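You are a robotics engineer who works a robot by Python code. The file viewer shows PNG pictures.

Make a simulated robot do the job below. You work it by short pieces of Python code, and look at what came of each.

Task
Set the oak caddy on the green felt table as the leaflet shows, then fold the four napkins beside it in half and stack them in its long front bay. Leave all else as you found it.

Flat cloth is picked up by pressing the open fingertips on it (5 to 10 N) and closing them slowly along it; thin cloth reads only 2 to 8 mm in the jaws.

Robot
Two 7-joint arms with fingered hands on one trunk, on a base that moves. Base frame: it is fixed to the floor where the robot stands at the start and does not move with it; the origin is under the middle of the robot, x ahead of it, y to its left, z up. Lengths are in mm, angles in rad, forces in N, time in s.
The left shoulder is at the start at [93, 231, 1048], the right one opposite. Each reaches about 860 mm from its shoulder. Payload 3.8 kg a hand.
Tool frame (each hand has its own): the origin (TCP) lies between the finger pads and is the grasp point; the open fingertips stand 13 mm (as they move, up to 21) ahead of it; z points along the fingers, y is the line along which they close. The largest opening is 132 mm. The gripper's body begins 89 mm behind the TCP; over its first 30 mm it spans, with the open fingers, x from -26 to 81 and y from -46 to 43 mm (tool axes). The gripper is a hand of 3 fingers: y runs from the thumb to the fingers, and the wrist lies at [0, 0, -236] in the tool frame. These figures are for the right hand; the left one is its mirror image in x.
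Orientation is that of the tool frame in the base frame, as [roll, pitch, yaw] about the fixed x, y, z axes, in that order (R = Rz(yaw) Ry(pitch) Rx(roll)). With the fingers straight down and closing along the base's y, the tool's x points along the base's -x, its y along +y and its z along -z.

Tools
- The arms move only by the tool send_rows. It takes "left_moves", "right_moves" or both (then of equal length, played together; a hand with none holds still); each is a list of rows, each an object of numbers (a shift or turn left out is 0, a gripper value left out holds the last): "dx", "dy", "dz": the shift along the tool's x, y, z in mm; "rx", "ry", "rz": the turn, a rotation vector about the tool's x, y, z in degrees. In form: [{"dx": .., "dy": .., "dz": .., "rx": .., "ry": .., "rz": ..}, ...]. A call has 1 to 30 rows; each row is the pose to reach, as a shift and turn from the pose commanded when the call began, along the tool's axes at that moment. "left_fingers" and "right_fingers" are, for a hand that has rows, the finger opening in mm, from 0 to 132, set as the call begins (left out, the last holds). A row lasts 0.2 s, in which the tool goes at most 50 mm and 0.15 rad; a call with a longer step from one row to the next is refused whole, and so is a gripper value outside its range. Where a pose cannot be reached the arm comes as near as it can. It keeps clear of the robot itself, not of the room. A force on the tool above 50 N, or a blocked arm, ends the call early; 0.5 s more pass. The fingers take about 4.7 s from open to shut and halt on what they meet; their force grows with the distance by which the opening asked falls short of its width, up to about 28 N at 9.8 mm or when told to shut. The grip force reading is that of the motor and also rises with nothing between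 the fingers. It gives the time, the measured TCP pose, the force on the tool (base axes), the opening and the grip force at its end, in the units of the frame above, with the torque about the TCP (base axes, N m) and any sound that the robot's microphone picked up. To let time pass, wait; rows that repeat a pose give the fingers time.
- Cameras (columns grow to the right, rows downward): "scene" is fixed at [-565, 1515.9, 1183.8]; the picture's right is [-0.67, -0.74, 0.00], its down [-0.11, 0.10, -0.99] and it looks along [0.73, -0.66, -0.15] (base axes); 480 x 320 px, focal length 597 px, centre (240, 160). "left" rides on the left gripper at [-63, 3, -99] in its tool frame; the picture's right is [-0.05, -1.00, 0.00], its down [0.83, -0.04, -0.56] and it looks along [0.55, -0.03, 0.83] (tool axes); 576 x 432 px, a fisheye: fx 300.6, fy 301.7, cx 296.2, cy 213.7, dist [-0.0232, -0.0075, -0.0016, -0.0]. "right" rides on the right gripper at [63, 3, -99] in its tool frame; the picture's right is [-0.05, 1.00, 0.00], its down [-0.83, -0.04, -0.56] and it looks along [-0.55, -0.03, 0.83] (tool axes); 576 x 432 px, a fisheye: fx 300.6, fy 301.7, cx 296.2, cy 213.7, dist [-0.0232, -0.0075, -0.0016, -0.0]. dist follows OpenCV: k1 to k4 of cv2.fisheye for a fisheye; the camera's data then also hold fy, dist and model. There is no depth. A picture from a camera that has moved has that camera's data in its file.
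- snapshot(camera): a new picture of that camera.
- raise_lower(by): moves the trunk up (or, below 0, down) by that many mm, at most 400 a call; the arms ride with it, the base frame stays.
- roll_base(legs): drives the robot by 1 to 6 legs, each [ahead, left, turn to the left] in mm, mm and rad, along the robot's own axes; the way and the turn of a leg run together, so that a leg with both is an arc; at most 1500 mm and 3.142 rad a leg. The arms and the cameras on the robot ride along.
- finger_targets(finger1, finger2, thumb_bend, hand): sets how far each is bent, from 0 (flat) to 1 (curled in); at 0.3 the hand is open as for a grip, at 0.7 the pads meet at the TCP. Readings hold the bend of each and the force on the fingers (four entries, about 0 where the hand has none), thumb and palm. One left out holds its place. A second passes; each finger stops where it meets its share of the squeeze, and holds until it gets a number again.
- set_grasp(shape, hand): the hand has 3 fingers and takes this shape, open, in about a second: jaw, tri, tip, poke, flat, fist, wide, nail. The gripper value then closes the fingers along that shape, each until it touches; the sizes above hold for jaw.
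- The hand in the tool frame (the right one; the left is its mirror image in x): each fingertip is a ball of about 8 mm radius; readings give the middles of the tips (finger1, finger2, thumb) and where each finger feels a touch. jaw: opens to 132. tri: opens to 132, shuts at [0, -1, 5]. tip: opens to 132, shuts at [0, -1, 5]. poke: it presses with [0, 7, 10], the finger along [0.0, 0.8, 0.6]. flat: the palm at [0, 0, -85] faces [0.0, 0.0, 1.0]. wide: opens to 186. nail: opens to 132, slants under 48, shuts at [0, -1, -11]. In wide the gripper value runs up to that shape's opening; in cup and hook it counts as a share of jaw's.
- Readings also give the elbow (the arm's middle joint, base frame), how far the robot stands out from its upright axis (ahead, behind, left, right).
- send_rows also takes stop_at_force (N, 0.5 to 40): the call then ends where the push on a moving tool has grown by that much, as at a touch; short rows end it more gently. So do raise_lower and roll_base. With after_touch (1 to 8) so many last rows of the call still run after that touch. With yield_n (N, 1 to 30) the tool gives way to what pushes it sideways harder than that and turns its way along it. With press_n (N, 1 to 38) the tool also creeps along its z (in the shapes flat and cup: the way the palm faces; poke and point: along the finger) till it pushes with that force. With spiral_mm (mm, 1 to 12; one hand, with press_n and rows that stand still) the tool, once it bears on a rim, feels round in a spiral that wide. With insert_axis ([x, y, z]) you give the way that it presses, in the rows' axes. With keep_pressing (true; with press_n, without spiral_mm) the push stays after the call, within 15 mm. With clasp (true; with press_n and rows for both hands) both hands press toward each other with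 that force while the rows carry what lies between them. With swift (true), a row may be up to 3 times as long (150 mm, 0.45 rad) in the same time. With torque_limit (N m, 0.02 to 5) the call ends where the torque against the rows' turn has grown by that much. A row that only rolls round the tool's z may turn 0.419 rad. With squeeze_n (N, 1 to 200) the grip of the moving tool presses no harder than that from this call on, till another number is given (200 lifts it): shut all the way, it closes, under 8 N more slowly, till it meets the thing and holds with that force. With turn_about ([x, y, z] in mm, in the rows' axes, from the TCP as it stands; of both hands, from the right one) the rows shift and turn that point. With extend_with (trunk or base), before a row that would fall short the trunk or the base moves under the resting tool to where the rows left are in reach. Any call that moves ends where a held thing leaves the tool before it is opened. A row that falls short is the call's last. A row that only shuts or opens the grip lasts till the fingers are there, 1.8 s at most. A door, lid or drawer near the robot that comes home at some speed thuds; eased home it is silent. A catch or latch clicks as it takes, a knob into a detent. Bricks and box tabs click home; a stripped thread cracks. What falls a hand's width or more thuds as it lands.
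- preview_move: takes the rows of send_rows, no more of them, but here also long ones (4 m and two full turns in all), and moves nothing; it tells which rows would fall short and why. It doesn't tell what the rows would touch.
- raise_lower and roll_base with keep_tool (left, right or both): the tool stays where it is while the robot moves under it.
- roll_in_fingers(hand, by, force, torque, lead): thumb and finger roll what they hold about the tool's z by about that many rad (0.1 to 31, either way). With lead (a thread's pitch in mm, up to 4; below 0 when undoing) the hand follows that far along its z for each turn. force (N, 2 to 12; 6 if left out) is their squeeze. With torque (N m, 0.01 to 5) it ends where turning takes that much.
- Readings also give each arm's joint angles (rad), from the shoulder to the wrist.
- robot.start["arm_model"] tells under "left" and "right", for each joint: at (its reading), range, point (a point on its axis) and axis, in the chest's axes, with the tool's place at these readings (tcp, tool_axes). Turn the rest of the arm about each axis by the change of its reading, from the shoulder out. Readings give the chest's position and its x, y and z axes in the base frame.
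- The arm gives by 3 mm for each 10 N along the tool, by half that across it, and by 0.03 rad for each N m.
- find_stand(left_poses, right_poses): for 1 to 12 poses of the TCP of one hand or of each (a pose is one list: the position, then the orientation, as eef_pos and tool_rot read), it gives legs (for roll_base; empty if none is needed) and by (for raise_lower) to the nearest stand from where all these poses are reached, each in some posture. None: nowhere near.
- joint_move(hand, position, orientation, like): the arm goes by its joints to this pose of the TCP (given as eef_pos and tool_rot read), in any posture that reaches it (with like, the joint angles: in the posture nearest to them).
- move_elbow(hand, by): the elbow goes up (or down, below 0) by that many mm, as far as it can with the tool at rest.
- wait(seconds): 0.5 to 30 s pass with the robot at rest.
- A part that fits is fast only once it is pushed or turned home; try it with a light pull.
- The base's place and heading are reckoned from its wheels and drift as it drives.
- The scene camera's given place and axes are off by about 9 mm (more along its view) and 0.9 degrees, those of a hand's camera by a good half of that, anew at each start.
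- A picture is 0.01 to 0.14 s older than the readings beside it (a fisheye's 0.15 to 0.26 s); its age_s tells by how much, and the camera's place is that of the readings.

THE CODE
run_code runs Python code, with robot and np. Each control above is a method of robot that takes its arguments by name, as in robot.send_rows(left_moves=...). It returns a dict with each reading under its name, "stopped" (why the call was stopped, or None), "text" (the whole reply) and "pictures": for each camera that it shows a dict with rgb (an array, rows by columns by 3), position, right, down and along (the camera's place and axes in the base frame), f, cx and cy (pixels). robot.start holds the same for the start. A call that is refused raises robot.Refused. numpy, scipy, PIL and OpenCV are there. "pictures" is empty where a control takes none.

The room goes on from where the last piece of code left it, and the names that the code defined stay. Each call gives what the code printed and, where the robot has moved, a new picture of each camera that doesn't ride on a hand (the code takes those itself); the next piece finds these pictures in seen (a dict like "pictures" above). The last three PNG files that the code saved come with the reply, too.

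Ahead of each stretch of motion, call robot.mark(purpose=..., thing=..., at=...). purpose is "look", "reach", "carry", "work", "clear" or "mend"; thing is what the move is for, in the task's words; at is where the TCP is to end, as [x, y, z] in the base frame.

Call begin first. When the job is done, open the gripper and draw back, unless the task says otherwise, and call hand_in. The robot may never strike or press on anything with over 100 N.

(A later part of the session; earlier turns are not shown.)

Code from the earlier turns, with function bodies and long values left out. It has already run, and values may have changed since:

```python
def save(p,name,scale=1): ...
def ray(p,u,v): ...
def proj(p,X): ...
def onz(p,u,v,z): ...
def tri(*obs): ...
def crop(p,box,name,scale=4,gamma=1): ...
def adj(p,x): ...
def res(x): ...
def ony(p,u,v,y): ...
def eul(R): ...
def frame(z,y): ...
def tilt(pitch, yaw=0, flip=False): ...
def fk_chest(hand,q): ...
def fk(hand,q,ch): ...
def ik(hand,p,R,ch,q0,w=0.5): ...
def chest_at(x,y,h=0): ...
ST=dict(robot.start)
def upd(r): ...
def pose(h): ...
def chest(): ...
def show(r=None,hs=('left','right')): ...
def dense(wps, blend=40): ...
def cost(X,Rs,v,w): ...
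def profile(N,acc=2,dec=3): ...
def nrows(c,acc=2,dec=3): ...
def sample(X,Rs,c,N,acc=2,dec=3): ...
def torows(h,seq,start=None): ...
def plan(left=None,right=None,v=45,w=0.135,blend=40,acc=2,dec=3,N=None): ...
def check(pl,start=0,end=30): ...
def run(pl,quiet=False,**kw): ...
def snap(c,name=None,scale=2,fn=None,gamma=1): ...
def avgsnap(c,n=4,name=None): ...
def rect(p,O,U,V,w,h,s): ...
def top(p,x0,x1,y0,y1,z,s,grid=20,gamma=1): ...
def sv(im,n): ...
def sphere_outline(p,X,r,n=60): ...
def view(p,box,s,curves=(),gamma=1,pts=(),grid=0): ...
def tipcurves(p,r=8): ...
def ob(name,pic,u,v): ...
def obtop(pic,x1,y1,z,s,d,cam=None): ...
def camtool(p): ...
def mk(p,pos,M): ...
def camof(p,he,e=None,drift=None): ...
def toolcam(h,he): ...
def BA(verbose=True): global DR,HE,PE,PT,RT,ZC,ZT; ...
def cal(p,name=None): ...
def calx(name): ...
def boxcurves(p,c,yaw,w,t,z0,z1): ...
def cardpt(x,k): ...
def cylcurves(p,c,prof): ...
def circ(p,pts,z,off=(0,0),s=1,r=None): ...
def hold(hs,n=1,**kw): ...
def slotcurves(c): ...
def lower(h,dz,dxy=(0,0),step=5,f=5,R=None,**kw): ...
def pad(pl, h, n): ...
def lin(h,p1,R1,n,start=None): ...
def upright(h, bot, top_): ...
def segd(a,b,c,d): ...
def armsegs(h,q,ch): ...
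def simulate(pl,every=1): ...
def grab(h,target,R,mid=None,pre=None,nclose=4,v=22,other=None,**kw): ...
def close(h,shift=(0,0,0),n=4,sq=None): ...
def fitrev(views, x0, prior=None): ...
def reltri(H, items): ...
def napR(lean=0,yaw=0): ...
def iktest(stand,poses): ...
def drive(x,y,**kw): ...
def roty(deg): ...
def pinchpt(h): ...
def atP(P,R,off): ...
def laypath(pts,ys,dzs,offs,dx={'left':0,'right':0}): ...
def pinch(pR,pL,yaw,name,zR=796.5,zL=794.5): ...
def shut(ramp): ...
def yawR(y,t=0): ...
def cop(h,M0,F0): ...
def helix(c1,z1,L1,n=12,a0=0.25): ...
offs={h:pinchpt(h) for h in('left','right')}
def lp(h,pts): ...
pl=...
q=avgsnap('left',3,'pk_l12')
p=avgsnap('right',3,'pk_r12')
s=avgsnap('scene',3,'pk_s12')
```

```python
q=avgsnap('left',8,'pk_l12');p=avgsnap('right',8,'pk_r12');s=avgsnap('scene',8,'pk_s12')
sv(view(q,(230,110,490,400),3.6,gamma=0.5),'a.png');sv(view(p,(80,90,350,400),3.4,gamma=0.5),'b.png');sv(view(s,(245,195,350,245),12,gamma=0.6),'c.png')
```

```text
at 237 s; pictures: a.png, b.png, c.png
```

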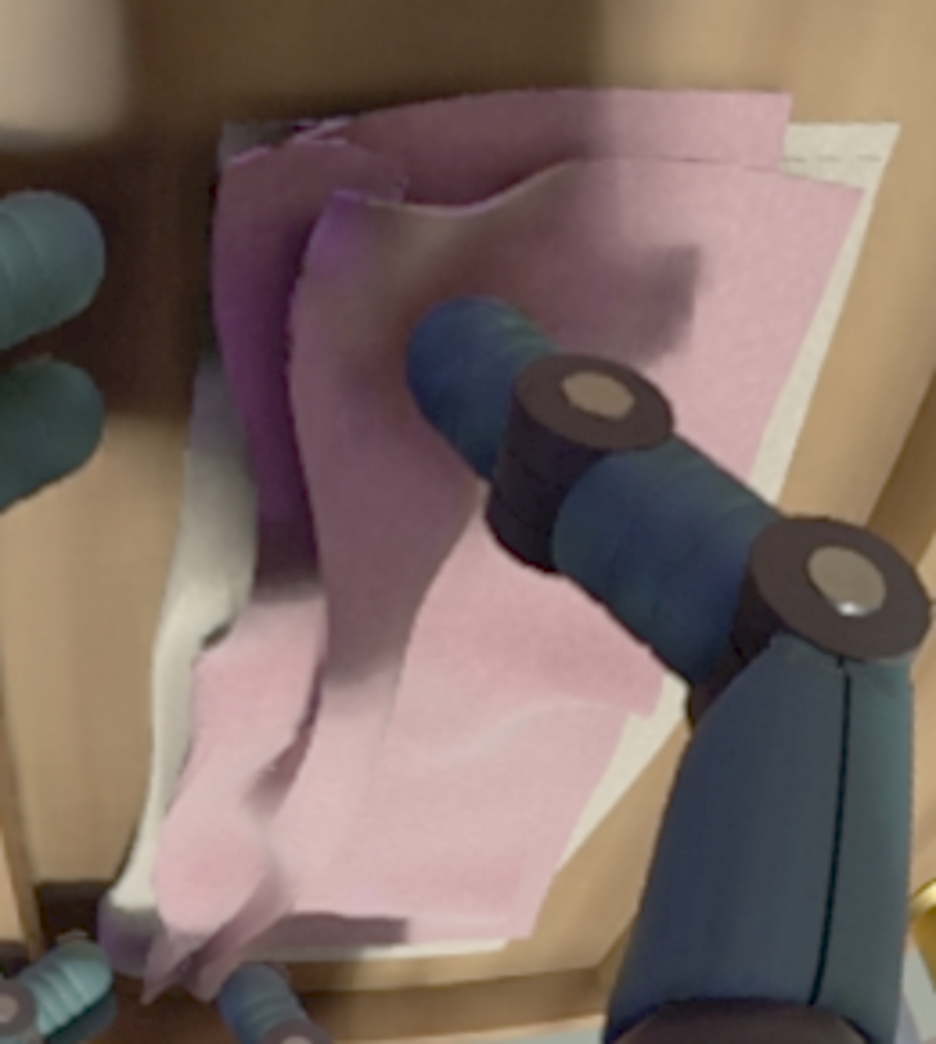

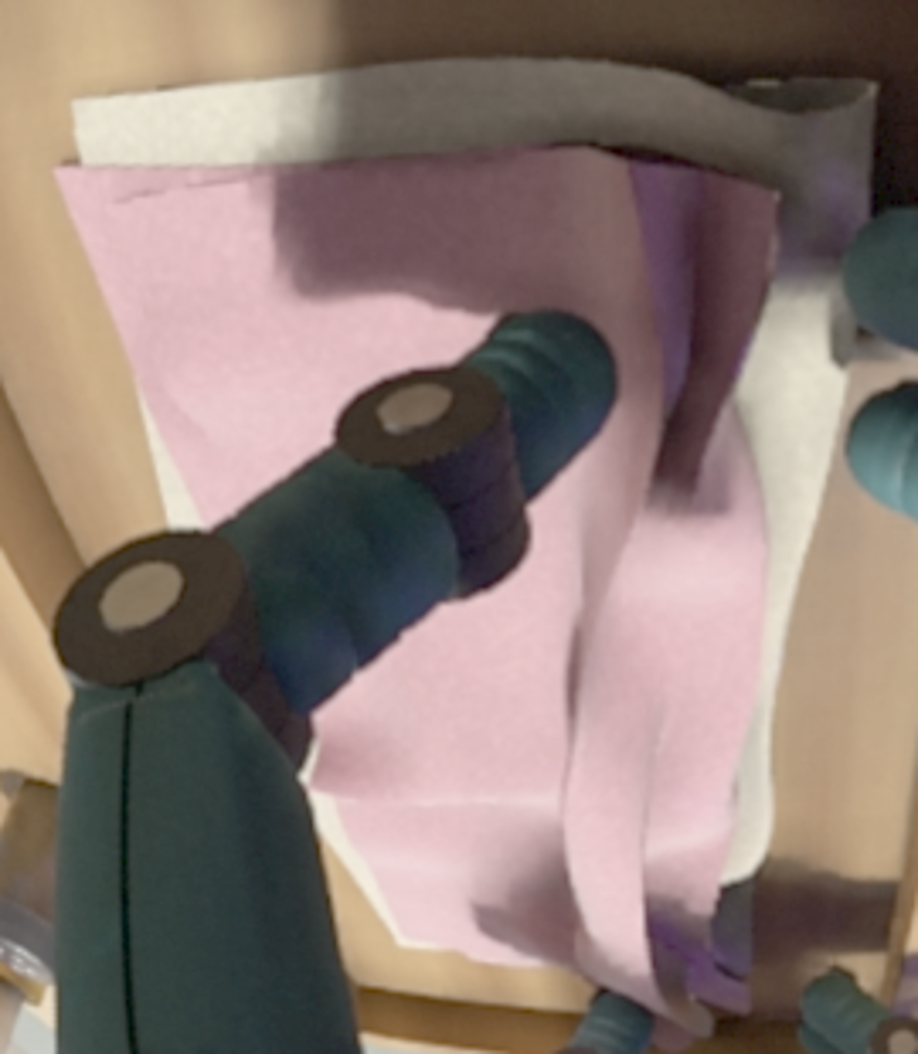

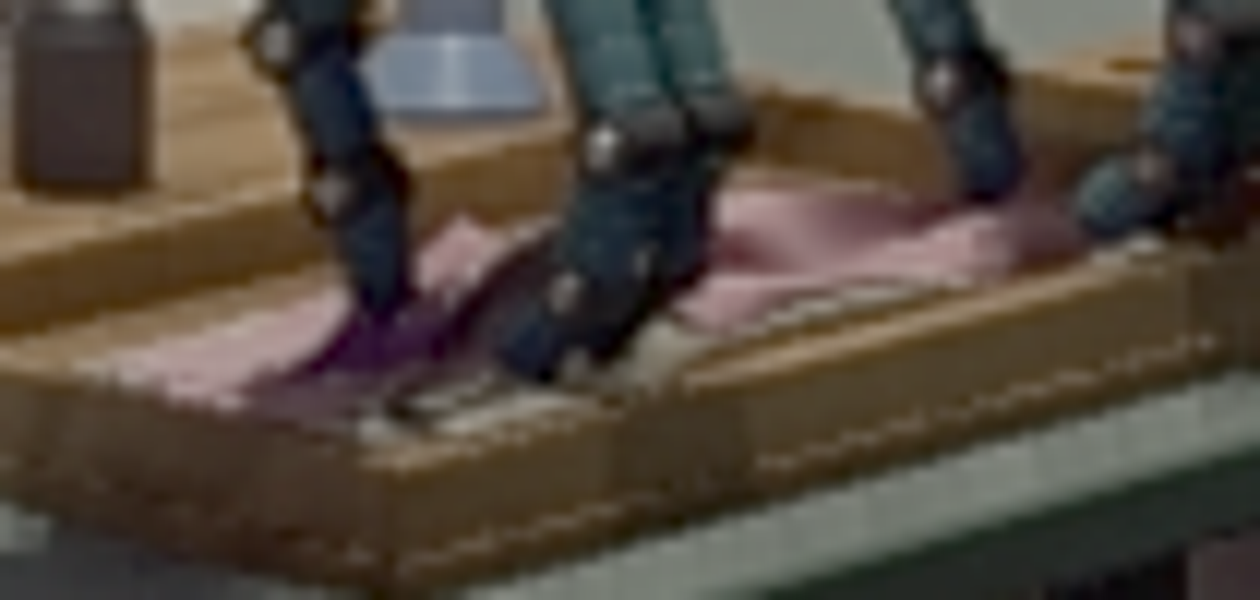

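```python
def fing(x,y,z,lean,w): return atP([x,y,z],napR(lean),np.array([0,w/2+8,5.0]))
robot.mark(purpose='mend',thing='pink napkin: fingertips into the pleat of its fold',at=[510,412,819])
L=[(435,823),(442,823),(450,822),(458,820.5),(466,819),(472,817),(474.5,813),(474.5,809.5),(474.5,809.5)]
R_=[(433,825),(439,825),(445,824),(451,823),(457,822),(463,820),(467,816),(467,812),(467,812)]
pl={'left':[fing(x,412,z,min(8,5+2*i),min(60,37+5.6*(i+0.5))) for i,(x,z) in enumerate(L)],
    'right':[fing(x,220,z,min(8,5+2*i),min(60,26+5.6*(i+0.5))) for i,(x,z) in enumerate(R_)]}
for h in pl: print([a[0].round().tolist() for a in pl[h]])
run(pl,left_fingers=60,right_fingers=60)
for h in('left','right'):
    p0,R0=pose(h);print(h,[(p0+R0@np.array(t)).round(1).tolist() for t in ST[h+'_fingertips']],ST[h+'_finger forces'])
q=avgsnap('left',6,'pk_l13');p=avgsnap('right',6,'pk_r13');s=avgsnap('scene',6,'pk_s13')
sv(view(q,(130,110,430,400),3.4,gamma=0.5),'a.png');sv(view(p,(150,90,450,400),3.4,gamma=0.5),'b.png');sv(view(s,(235,190,350,245),10,gamma=0.6),'c.png')
```

```text
[[462.0, 412.0, 830.0], [472.0, 412.0, 832.0], [482.0, 412.0, 832.0], [493.0, 412.0, 831.0], [503.0, 412.0, 829.0], [509.0, 412.0, 827.0], [511.0, 412.0, 823.0], [511.0, 412.0, 820.0], [511.0, 412.0, 820.0]]
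[[455.0, 220.0, 832.0], [463.0, 220.0, 833.0], [472.0, 220.0, 833.0], [481.0, 220.0, 832.0], [490.0, 220.0, 832.0], [498.0, 220.0, 830.0], [504.0, 220.0, 826.0], [504.0, 220.0, 822.0], [504.0, 220.0, 822.0]]
t 239.0 stopped: None
  left [511.8 412.  819.7] [-3.002, 0.0, -1.571] F [-0.4, -0.3, 0.3] M [0.05, -0.05, 0.01] w 59.8 gf 0.1 q [ 2.18  1.03 -1.51  1.93 -1.55  1.38  1.38]
  right [504.9 219.6 822.7] [-3.002, -0.007, -1.573] F [-0.1, 0.4, 0.5] M [-0.07, -0.03, 0.0] w 59.2 gf 0.1 q [ 1.95  1.01 -1.2   1.96  1.49 -1.59 -1.76]
  | left joints allow a turn about the tool's z of: [4.363, -1.571]
  | right joints allow a turn about the tool's z of: [4.712, -1.222]
  | robot x, y, heading: [5.9, 319.9, -0.003]
  | chest position: [54.3, 320.7, 1026.9]
left [[474.6, 424.1, 809.6], [474.1, 399.7, 808.9], [550.5, 412.1, 821.4]] [0.1, 0.0, 0.1, 0.1, 0.0, 0.1]
right [[468.3, 207.8, 812.4], [467.8, 232.1, 811.6], [544.2, 219.8, 824.2]] [0.0, 0.0, 0.1, 0.1, 0.0, 0.1]
at 239 s; pictures: scene, a.png, b.png, c.png
```

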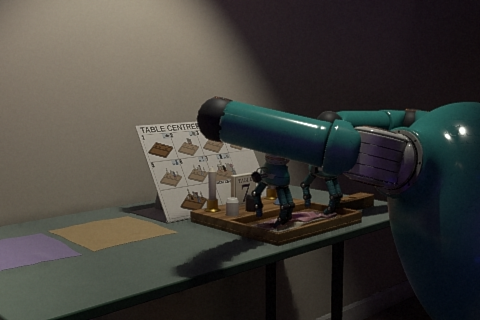

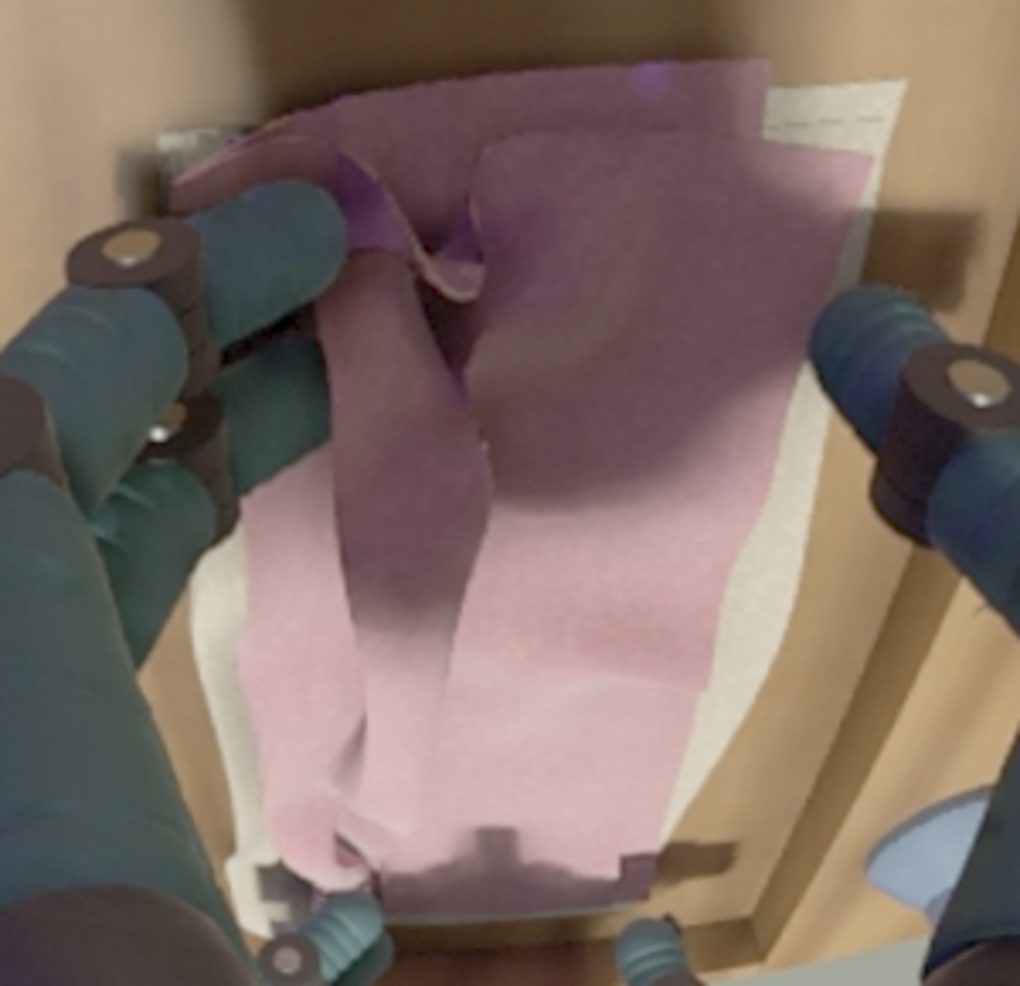

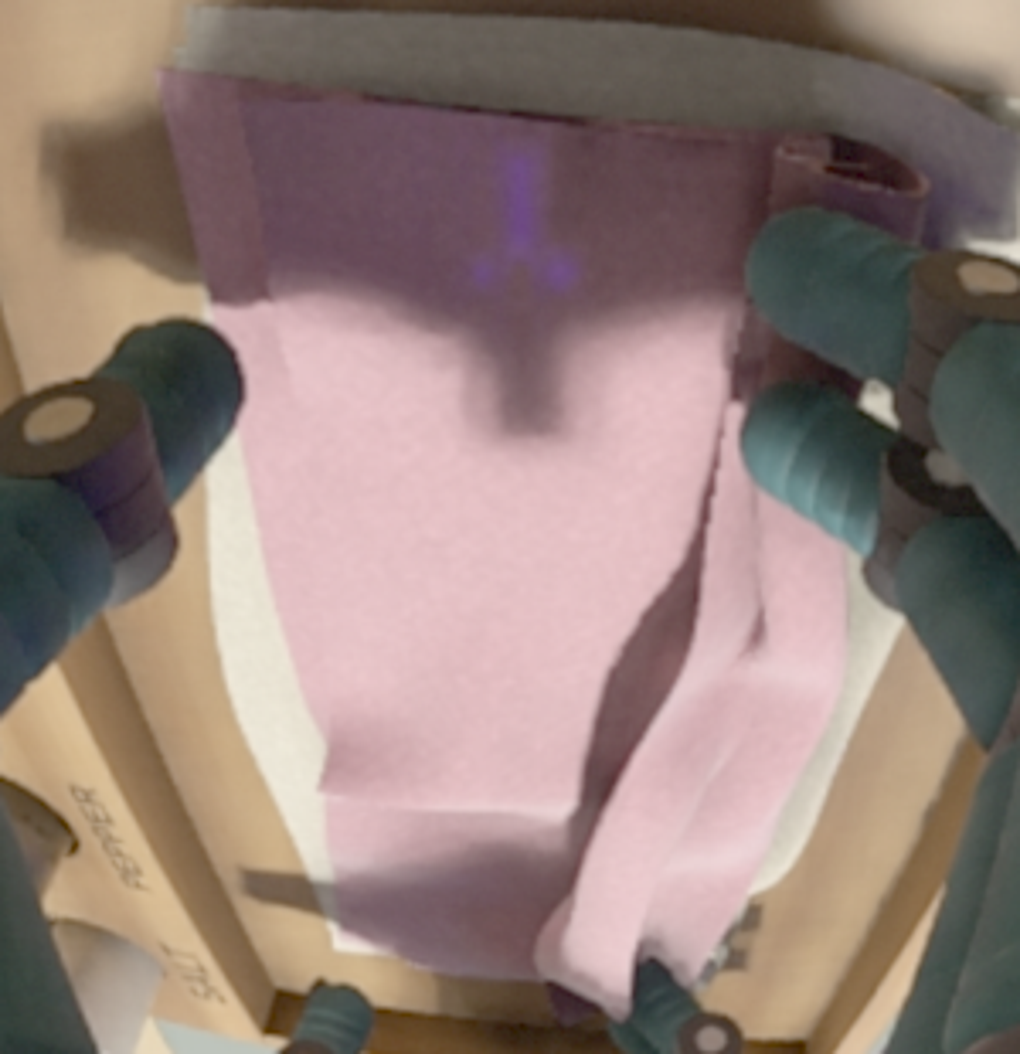

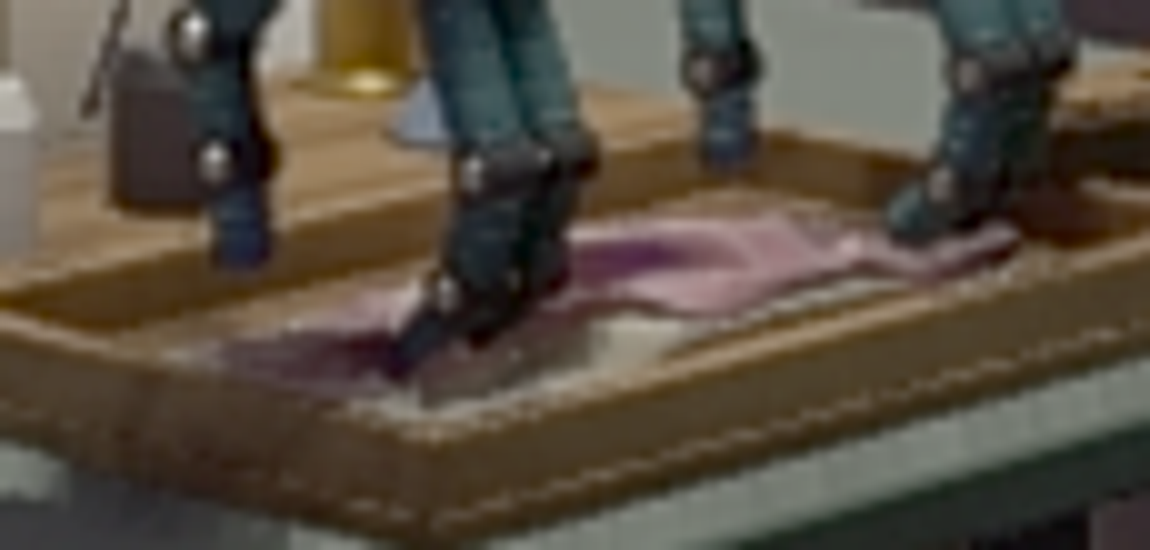

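```python
robot.mark(purpose='mend',thing='pink napkin: roll the pleat out of its fold',at=[475,412,818])
pl=plan(left=[fing(470,412,808.3,8,60),fing(439,412,807.5,8,60)],right=[fing(464,220,811.3,8,60),fing(441,220,810.5,8,60)],v=6,blend=2)
run(pl)
for h in('left','right'):
    p0,R0=pose(h);print(h,[(p0+R0@np.array(t)).round(1).tolist() for t in ST[h+'_fingertips']],ST[h+'_finger forces'])
q=avgsnap('left',6,'pk_l14');p=avgsnap('right',6,'pk_r14');s=avgsnap('scene',6,'pk_s14')
sv(np.hstack([view(q,(150,110,490,400),2.5,gamma=0.5),view(p,(90,110,430,400),2.5,gamma=0.5)]),'a.png');sv(view(s,(235,190,350,245),10,gamma=0.6),'b.png')
sv(np.hstack([top(cal(q),400,640,300,500,802,3,grid=20,gamma=0.6),top(cal(p),400,640,140,340,802,3,grid=20,gamma=0.6)]),'c.png')
```

```text
t 241.2 stopped: None
  left [475.4 412.  817.9] [-3.0, 0.0, -1.571] F [-0.3, 0.0, 0.2] M [0.0, -0.05, 0.0] w 59.8 gf 0.1 q [ 2.18  1.06 -1.5   2.07 -1.57  1.38  1.49]
  right [477.6 219.8 820.6] [-3.002, 0.005, -1.572] F [0.0, 0.1, 0.3] M [-0.01, -0.03, 0.01] w 59.4 gf 0.1 q [ 1.93  1.04 -1.19  2.06  1.49 -1.59 -1.68]
  | left joints allow a turn about the tool's z of: [4.363, -1.396]
  | right joints allow a turn about the tool's z of: [4.712, -1.222]
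  | robot x, y, heading: [5.9, 319.9, -0.003]
  | chest position: [54.3, 320.7, 1026.9]
left [[438.3, 424.1, 807.8], [437.8, 399.7, 807.0], [514.1, 412.1, 819.7]] [0.0, 0.0, 0.0, 0.0, 0.1, 0.0]
right [[440.7, 208.3, 810.0], [440.5, 232.4, 809.7], [516.9, 220.0, 822.1]] [0.0, 0.0, 0.1, 0.0, 0.0, 0.0]
at 241 s; pictures: scene, a.png, b.png, c.png
```

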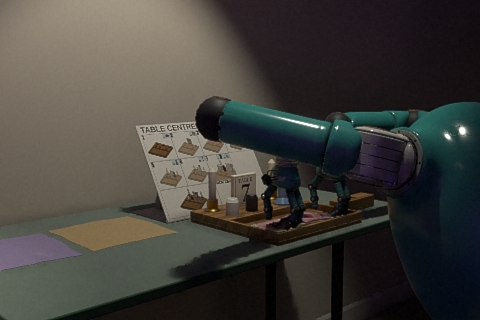

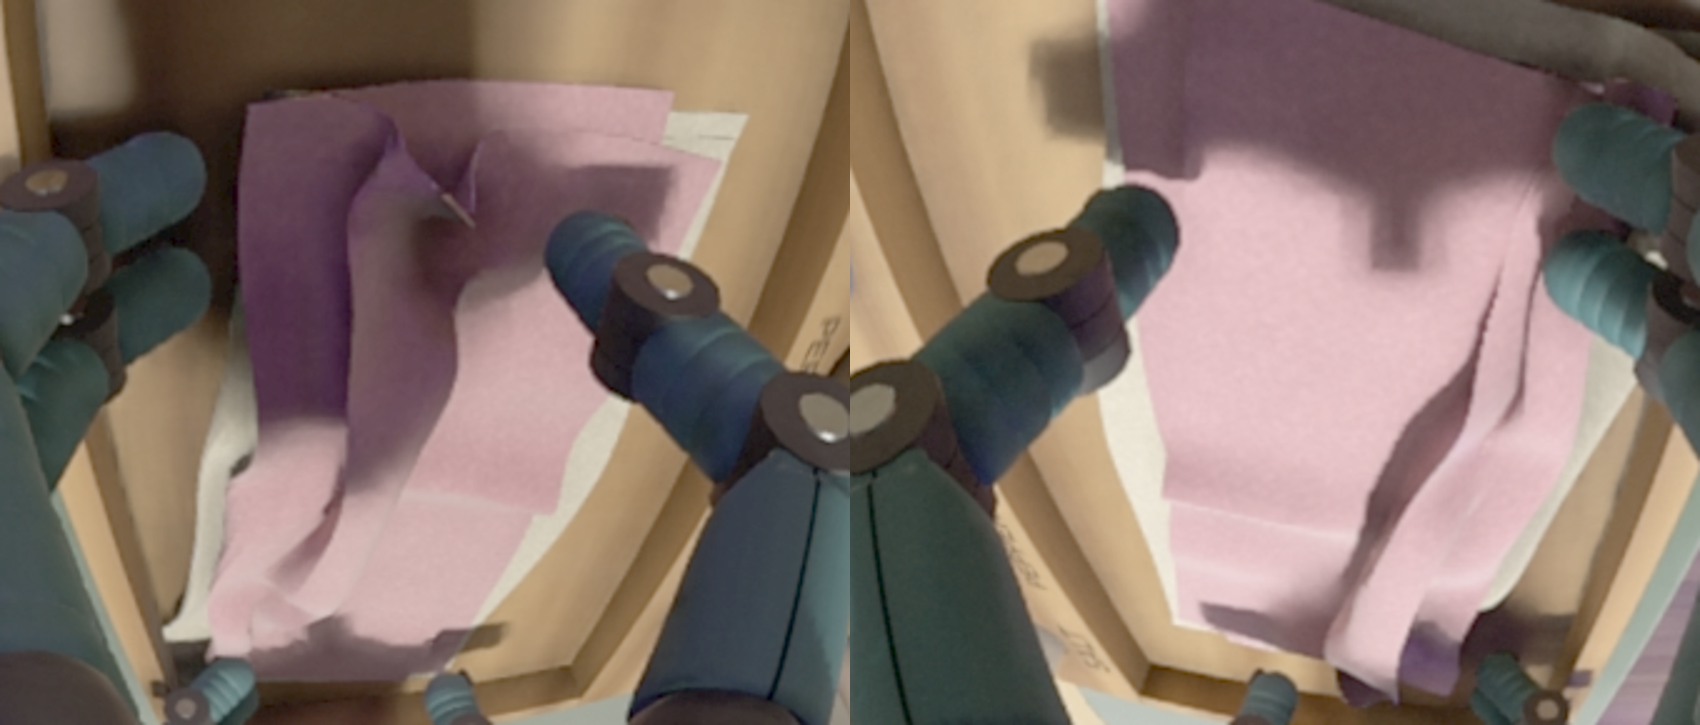

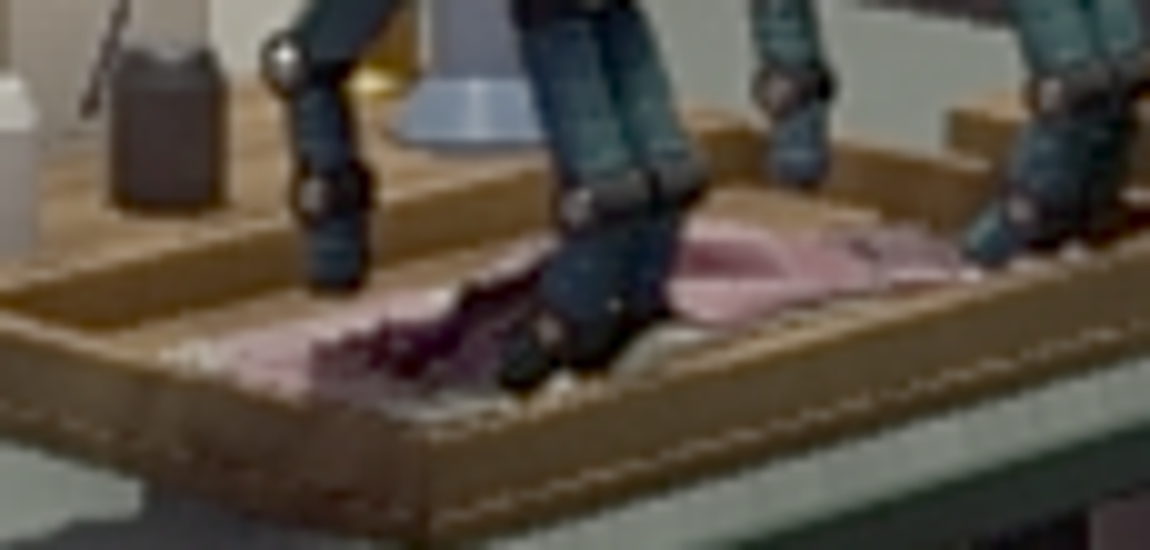

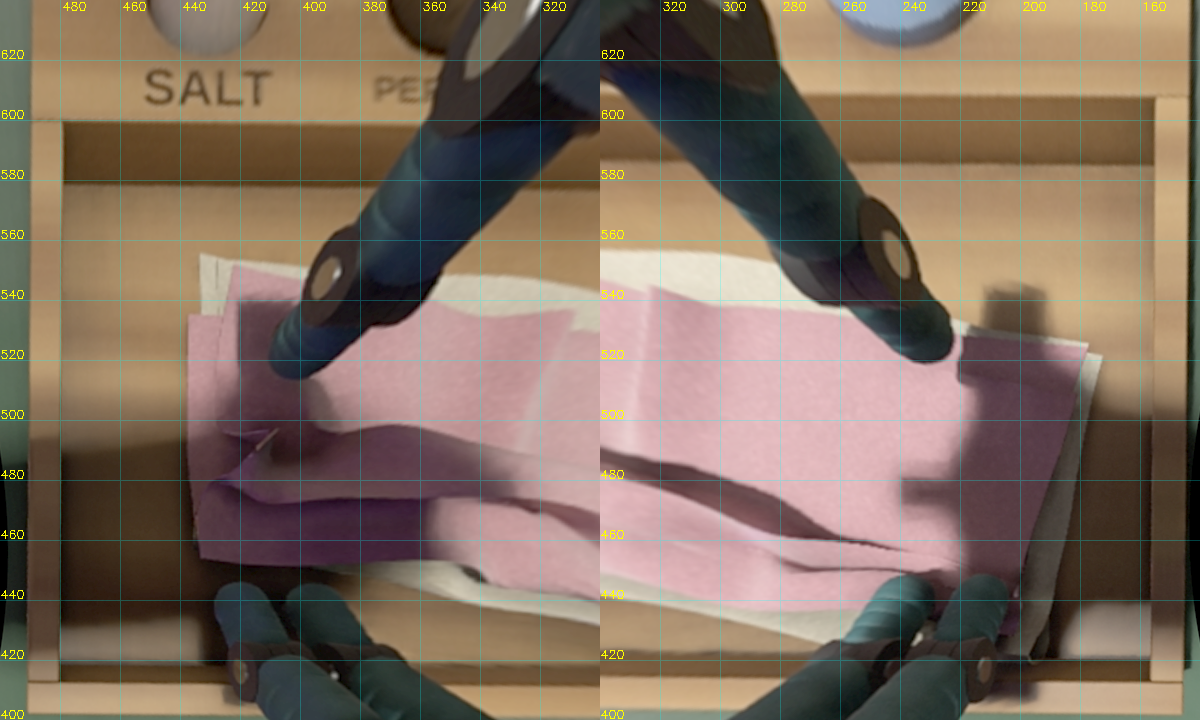

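```python
robot.mark(purpose='mend',thing='napkin stack: slide its right end back to the middle of the bay',at=[512,220,812])
pl=plan(right=[fing(440.5,220,809,-0.8,60)],left=[fing(442,412,820,5,54),fing(462,412,822,1,42)],v=12,w=0.08,blend=5)
run(pl,left_fingers=42)
F0={h:np.array(ST[h+'_wrist_force']) for h in('left','right')};M0={h:np.array(ST[h+'_moment']) for h in('left','right')}
p0,R0=pose('right')
pl={'right':[(p0+[d,0,0],R0) for d in (0,0,2,7,13,19,25,30,33,34)]}
run(pl,press_n=2.5)
cop('right',M0['right'],F0['right'])
for h in('left','right'):
    p0,R0=pose(h);print(h,[(p0+R0@np.array(t)).round(1).tolist() for t in ST[h+'_fingertips']],ST[h+'_finger forces'])
def looks(n,z=802):
    q=avgsnap('left',6,'l'+n);p=avgsnap('right',6,'r'+n);s=avgsnap('scene',6,'s'+n)
    sv(np.hstack([view(q,(130,70,490,400),2.4,gamma=0.5),view(p,(90,70,450,400),2.4,gamma=0.5)]),'a.png');sv(view(s,(225,185,365,250),9,gamma=0.6),'b.png')
    sv(np.hstack([top(cal(q),400,640,280,500,z,3,grid=20,gamma=0.6),top(cal(p),400,640,140,360,z,3,grid=20,gamma=0.6)]),'c.png')
looks('15')
```

```text
t 242.7 stopped: None
  left [490.9 412.2 826.8] [-3.122, 0.002, -1.569] F [-0.7, -0.2, 0.1] M [0.03, -0.12, -0.01] w 40.5 gf 0.1 q [ 2.17  1.03 -1.48  1.89 -1.42  1.44  1.33]
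  right [478.3 220.3 813.3] [3.124, -0.002, -1.569] F [0.2, 0.1, 0.7] M [-0.01, 0.0, 0.01] w 59.6 gf 0.1 q [ 1.92  1.   -1.18  1.92  1.61 -1.63 -1.79]
  | left joints allow a turn about the tool's z of: [4.363, -1.745]
  | right joints allow a turn about the tool's z of: [4.712, -1.222]
  | robot x, y, heading: [5.9, 319.9, -0.003]
  | chest position: [54.3, 320.8, 1026.9]
t 245.1 stopped: None
  right [511.4 220.4 810. ] [3.121, -0.002, -1.569] F [-1.6, -0.2, 2.8] M [0.0, -0.02, 0.01] w 60.1 gf 0.0 q [ 1.92  0.96 -1.19  1.78  1.6  -1.63 -1.9 ]
  | right joints allow a turn about the tool's z of: [4.887, -1.047]
  | robot x, y, heading: [5.9, 319.9, -0.003]
  | chest position: [54.1, 320.8, 1026.9]
right N 2.1 cop x -7 y -21  thumb share 0.77 tips [[12.1, 38.5, 4.9], [-12.5, 38.3, 5.7], [-0.3, -39.1, 4.0]] ff [0.0, 0.0, 0.0, 0.1, 0.0, 0.0] bend [0.51, 0.52, 0.52]
left [[462.1, 423.2, 822.1], [462.0, 399.8, 820.6], [520.9, 413.0, 824.2]] [0.0, 0.1, 0.1, 0.0, 0.0, 0.0]
right [[472.8, 208.2, 805.9], [473.0, 232.8, 805.1], [550.4, 220.8, 805.2]] [0.0, 0.0, 0.0, 0.1, 0.0, 0.0]
at 245 s; pictures: scene, a.png, b.png, c.png
```

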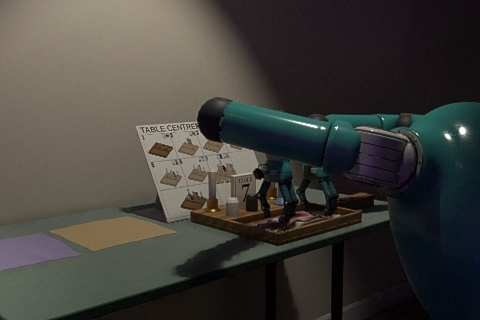

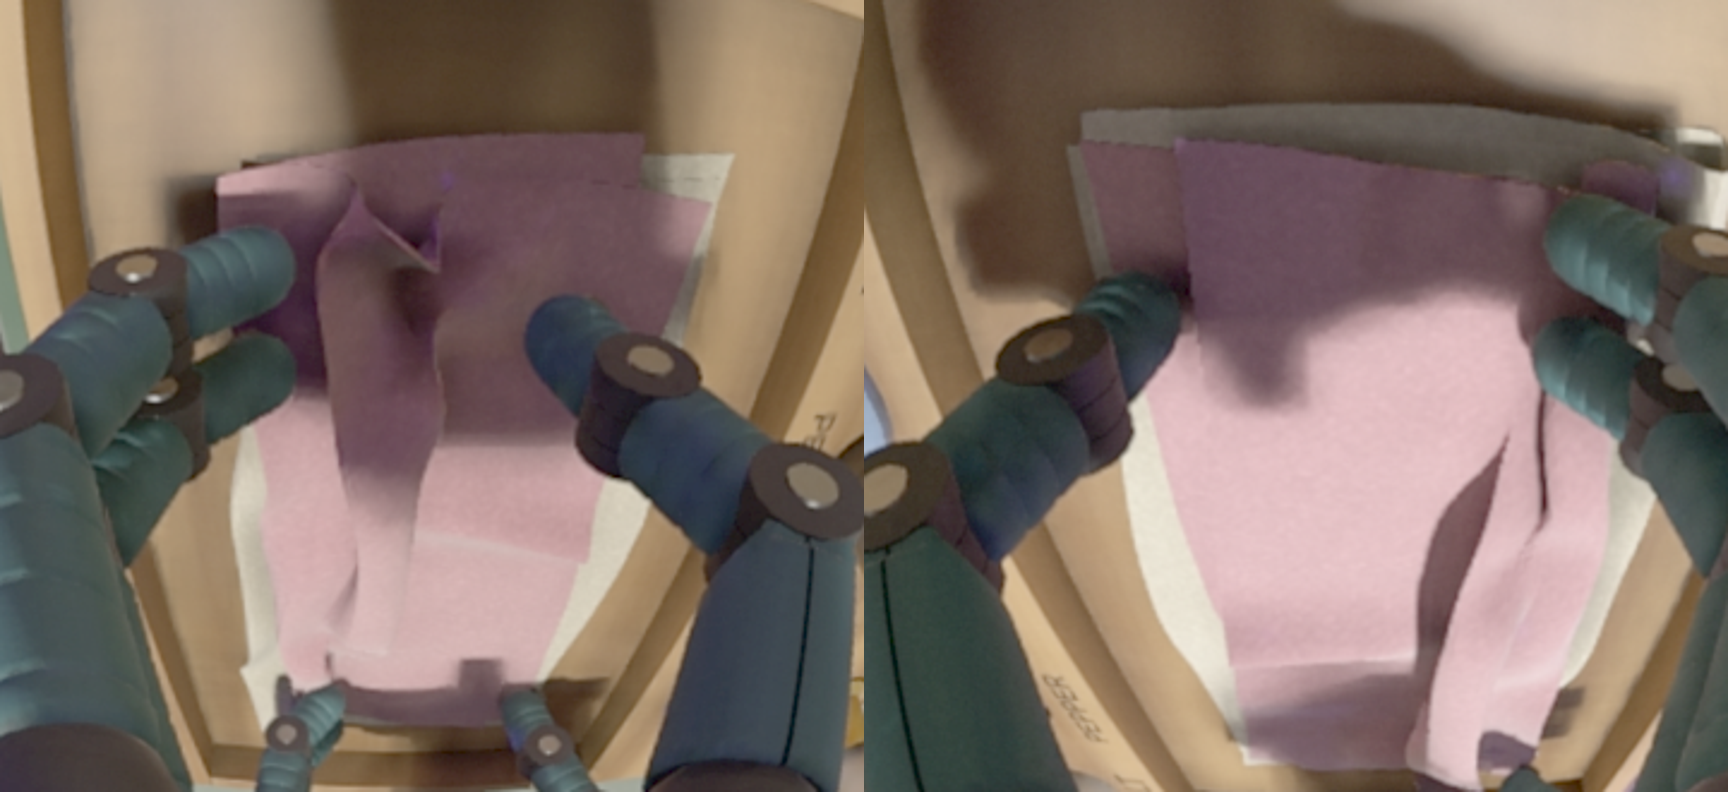

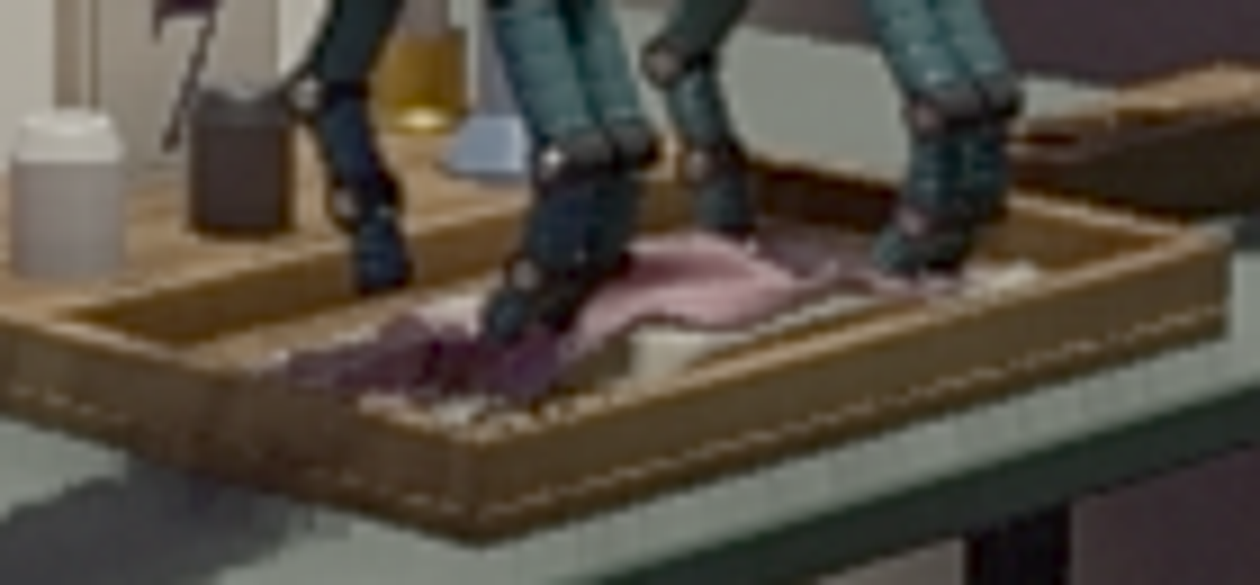

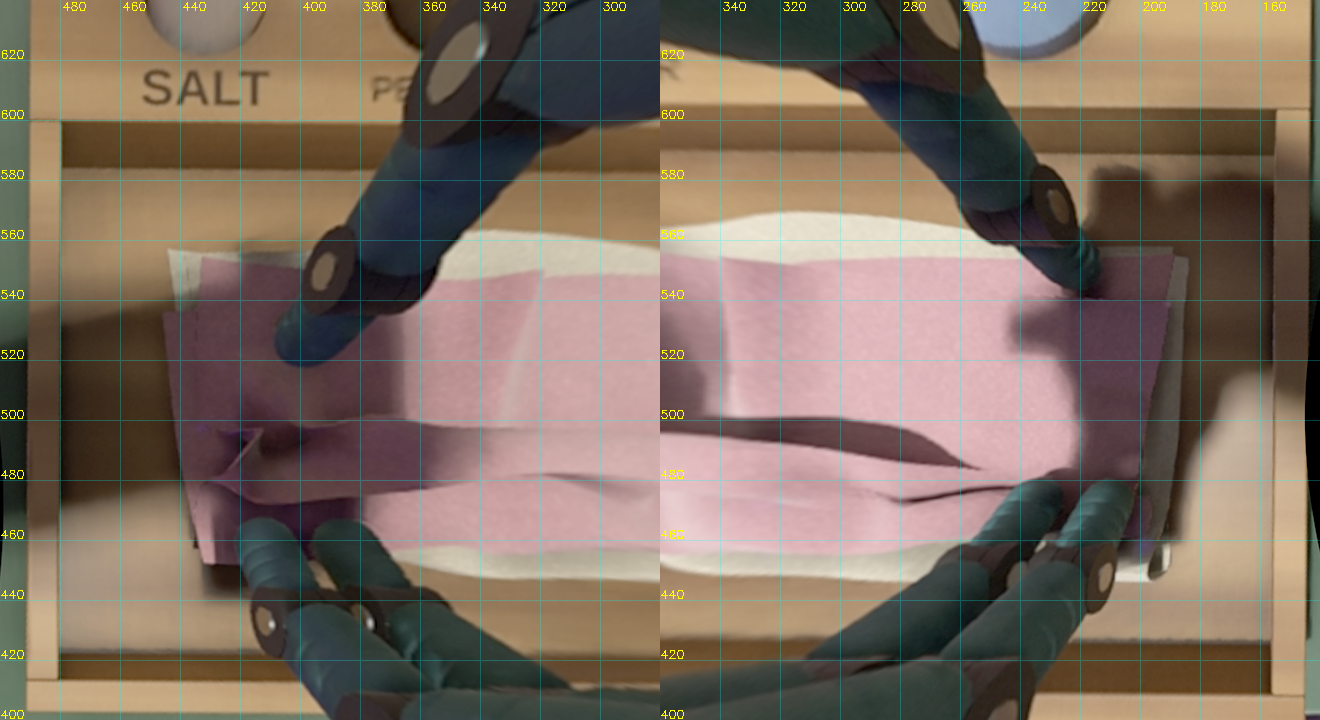

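```python
robot.mark(purpose='mend',thing='pink napkin: thumbs pin the top leaf, fingers behind the pleat',at=[501,220,811])
pl={'right':[fing(x,220.5,z,l,w) for x,z,l,w in [(473,810,1,59),(473,813,1,54),(473,813,0,48),(473,812,-1,43),(473,810,-1.2,41),(473,807.5,-1.2,41)]],
    'left':[fing(x,411,z,l,41) for x,z,l in [(463,820,0),(465,817,-0.5),(467,814,-1),(469,811,-1.2),(470,808,-1.2),(470,806,-1.2)]]}
run({h:pl[h][:1] for h in pl},quiet=True)
run({h:pl[h][1:] for h in pl},right_fingers=41)
F0={h:np.array(ST[h+'_wrist_force'])*[1,1,0] for h in('left','right')};M0={h:np.array(ST[h+'_moment']) for h in('left','right')}
hold(['left','right'],4,press_n=3)
for h in('left','right'):
    cop(h,M0[h],F0[h]);p0,R0=pose(h);print(h,[(p0+R0@np.array(t)).round(1).tolist() for t in ST[h+'_fingertips']],ST[h+'_finger forces'])
looks('16')
```

```text
t 247.3 stopped: None
  right [500.9 221.  812.5] [3.121, 0.002, -1.574] F [-0.2, 0.1, 0.1] M [-0.02, -0.05, 0.0] w 39.6 gf 0.0 q [ 1.92  0.97 -1.18  1.82  1.6  -1.64 -1.86]
  left [499.1 411.2 810.5] [3.126, 0.0, -1.569] F [-0.6, 0.0, 0.1] M [0.02, -0.11, 0.01] w 41.8 gf 0.0 q [ 2.14  1.   -1.48  1.83 -1.42  1.43  1.29]
  | left joints allow a turn about the tool's z of: [4.189, -1.745]
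  | right joints allow a turn about the tool's z of: [4.887, -1.047]
  | robot x, y, heading: [5.9, 319.9, -0.003]
  | chest position: [54.3, 320.8, 1026.9]
t 248.6 stopped: None
  left [498.6 411.  806.6] [3.124, 0.0, -1.569] F [-0.5, -0.2, 1.9] M [0.06, -0.03, 0.0] w 41.6 gf 0.0 q [ 2.13  0.99 -1.49  1.83 -1.42  1.43  1.29]
  right [501.1 220.9 810.3] [3.119, 0.0, -1.574] F [0.2, -0.3, 2.3] M [-0.03, 0.03, 0.02] w 40.5 gf 0.0 q [ 1.91  0.97 -1.18  1.82  1.6  -1.63 -1.86]
  | left joints allow a turn about the tool's z of: [4.189, -1.745]
  | right joints allow a turn about the tool's z of: [4.887, -1.047]
  | robot x, y, heading: [5.9, 319.9, -0.003]
  | chest position: [54.2, 320.7, 1026.9]
  tips [[-11.0, 28.8, 4.6], [11.7, 28.8, 4.2], [-0.7, -30.0, 3.7]] [0.0, 0.0, 0.0, 0.1, 0.1, 0.0]
  tips [[12.4, 27.8, 4.2], [-11.6, 28.2, 4.9], [0.0, -29.4, 3.9]] [0.0, 0.0, 0.1, 0.0, 0.0, 0.1]
left N 1.9 cop x -23 y 42  thumb share -0.23 tips [[-11.0, 28.8, 4.6], [11.7, 28.8, 4.2], [-0.7, -30.0, 3.7]] ff [0.0, 0.0, 0.0, 0.1, 0.1, 0.0] bend [0.57, 0.57, 0.57]
left [[469.7, 421.9, 802.5], [469.8, 399.2, 802.9], [528.5, 411.8, 802.4]] [0.0, 0.0, 0.0, 0.1, 0.1, 0.0]
right N 2.3 cop x 2 y 37  thumb share -0.15 tips [[12.4, 27.8, 4.2], [-11.6, 28.2, 4.9], [0.0, -29.4, 3.9]] ff [0.0, 0.0, 0.1, 0.0, 0.0, 0.1] bend [0.58, 0.58, 0.58]
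right [[473.2, 208.6, 806.7], [472.8, 232.6, 806.0], [530.4, 220.8, 805.7]] [0.0, 0.0, 0.1, 0.0, 0.0, 0.1]
at 249 s; pictures: scene, a.png, b.png, c.png
```

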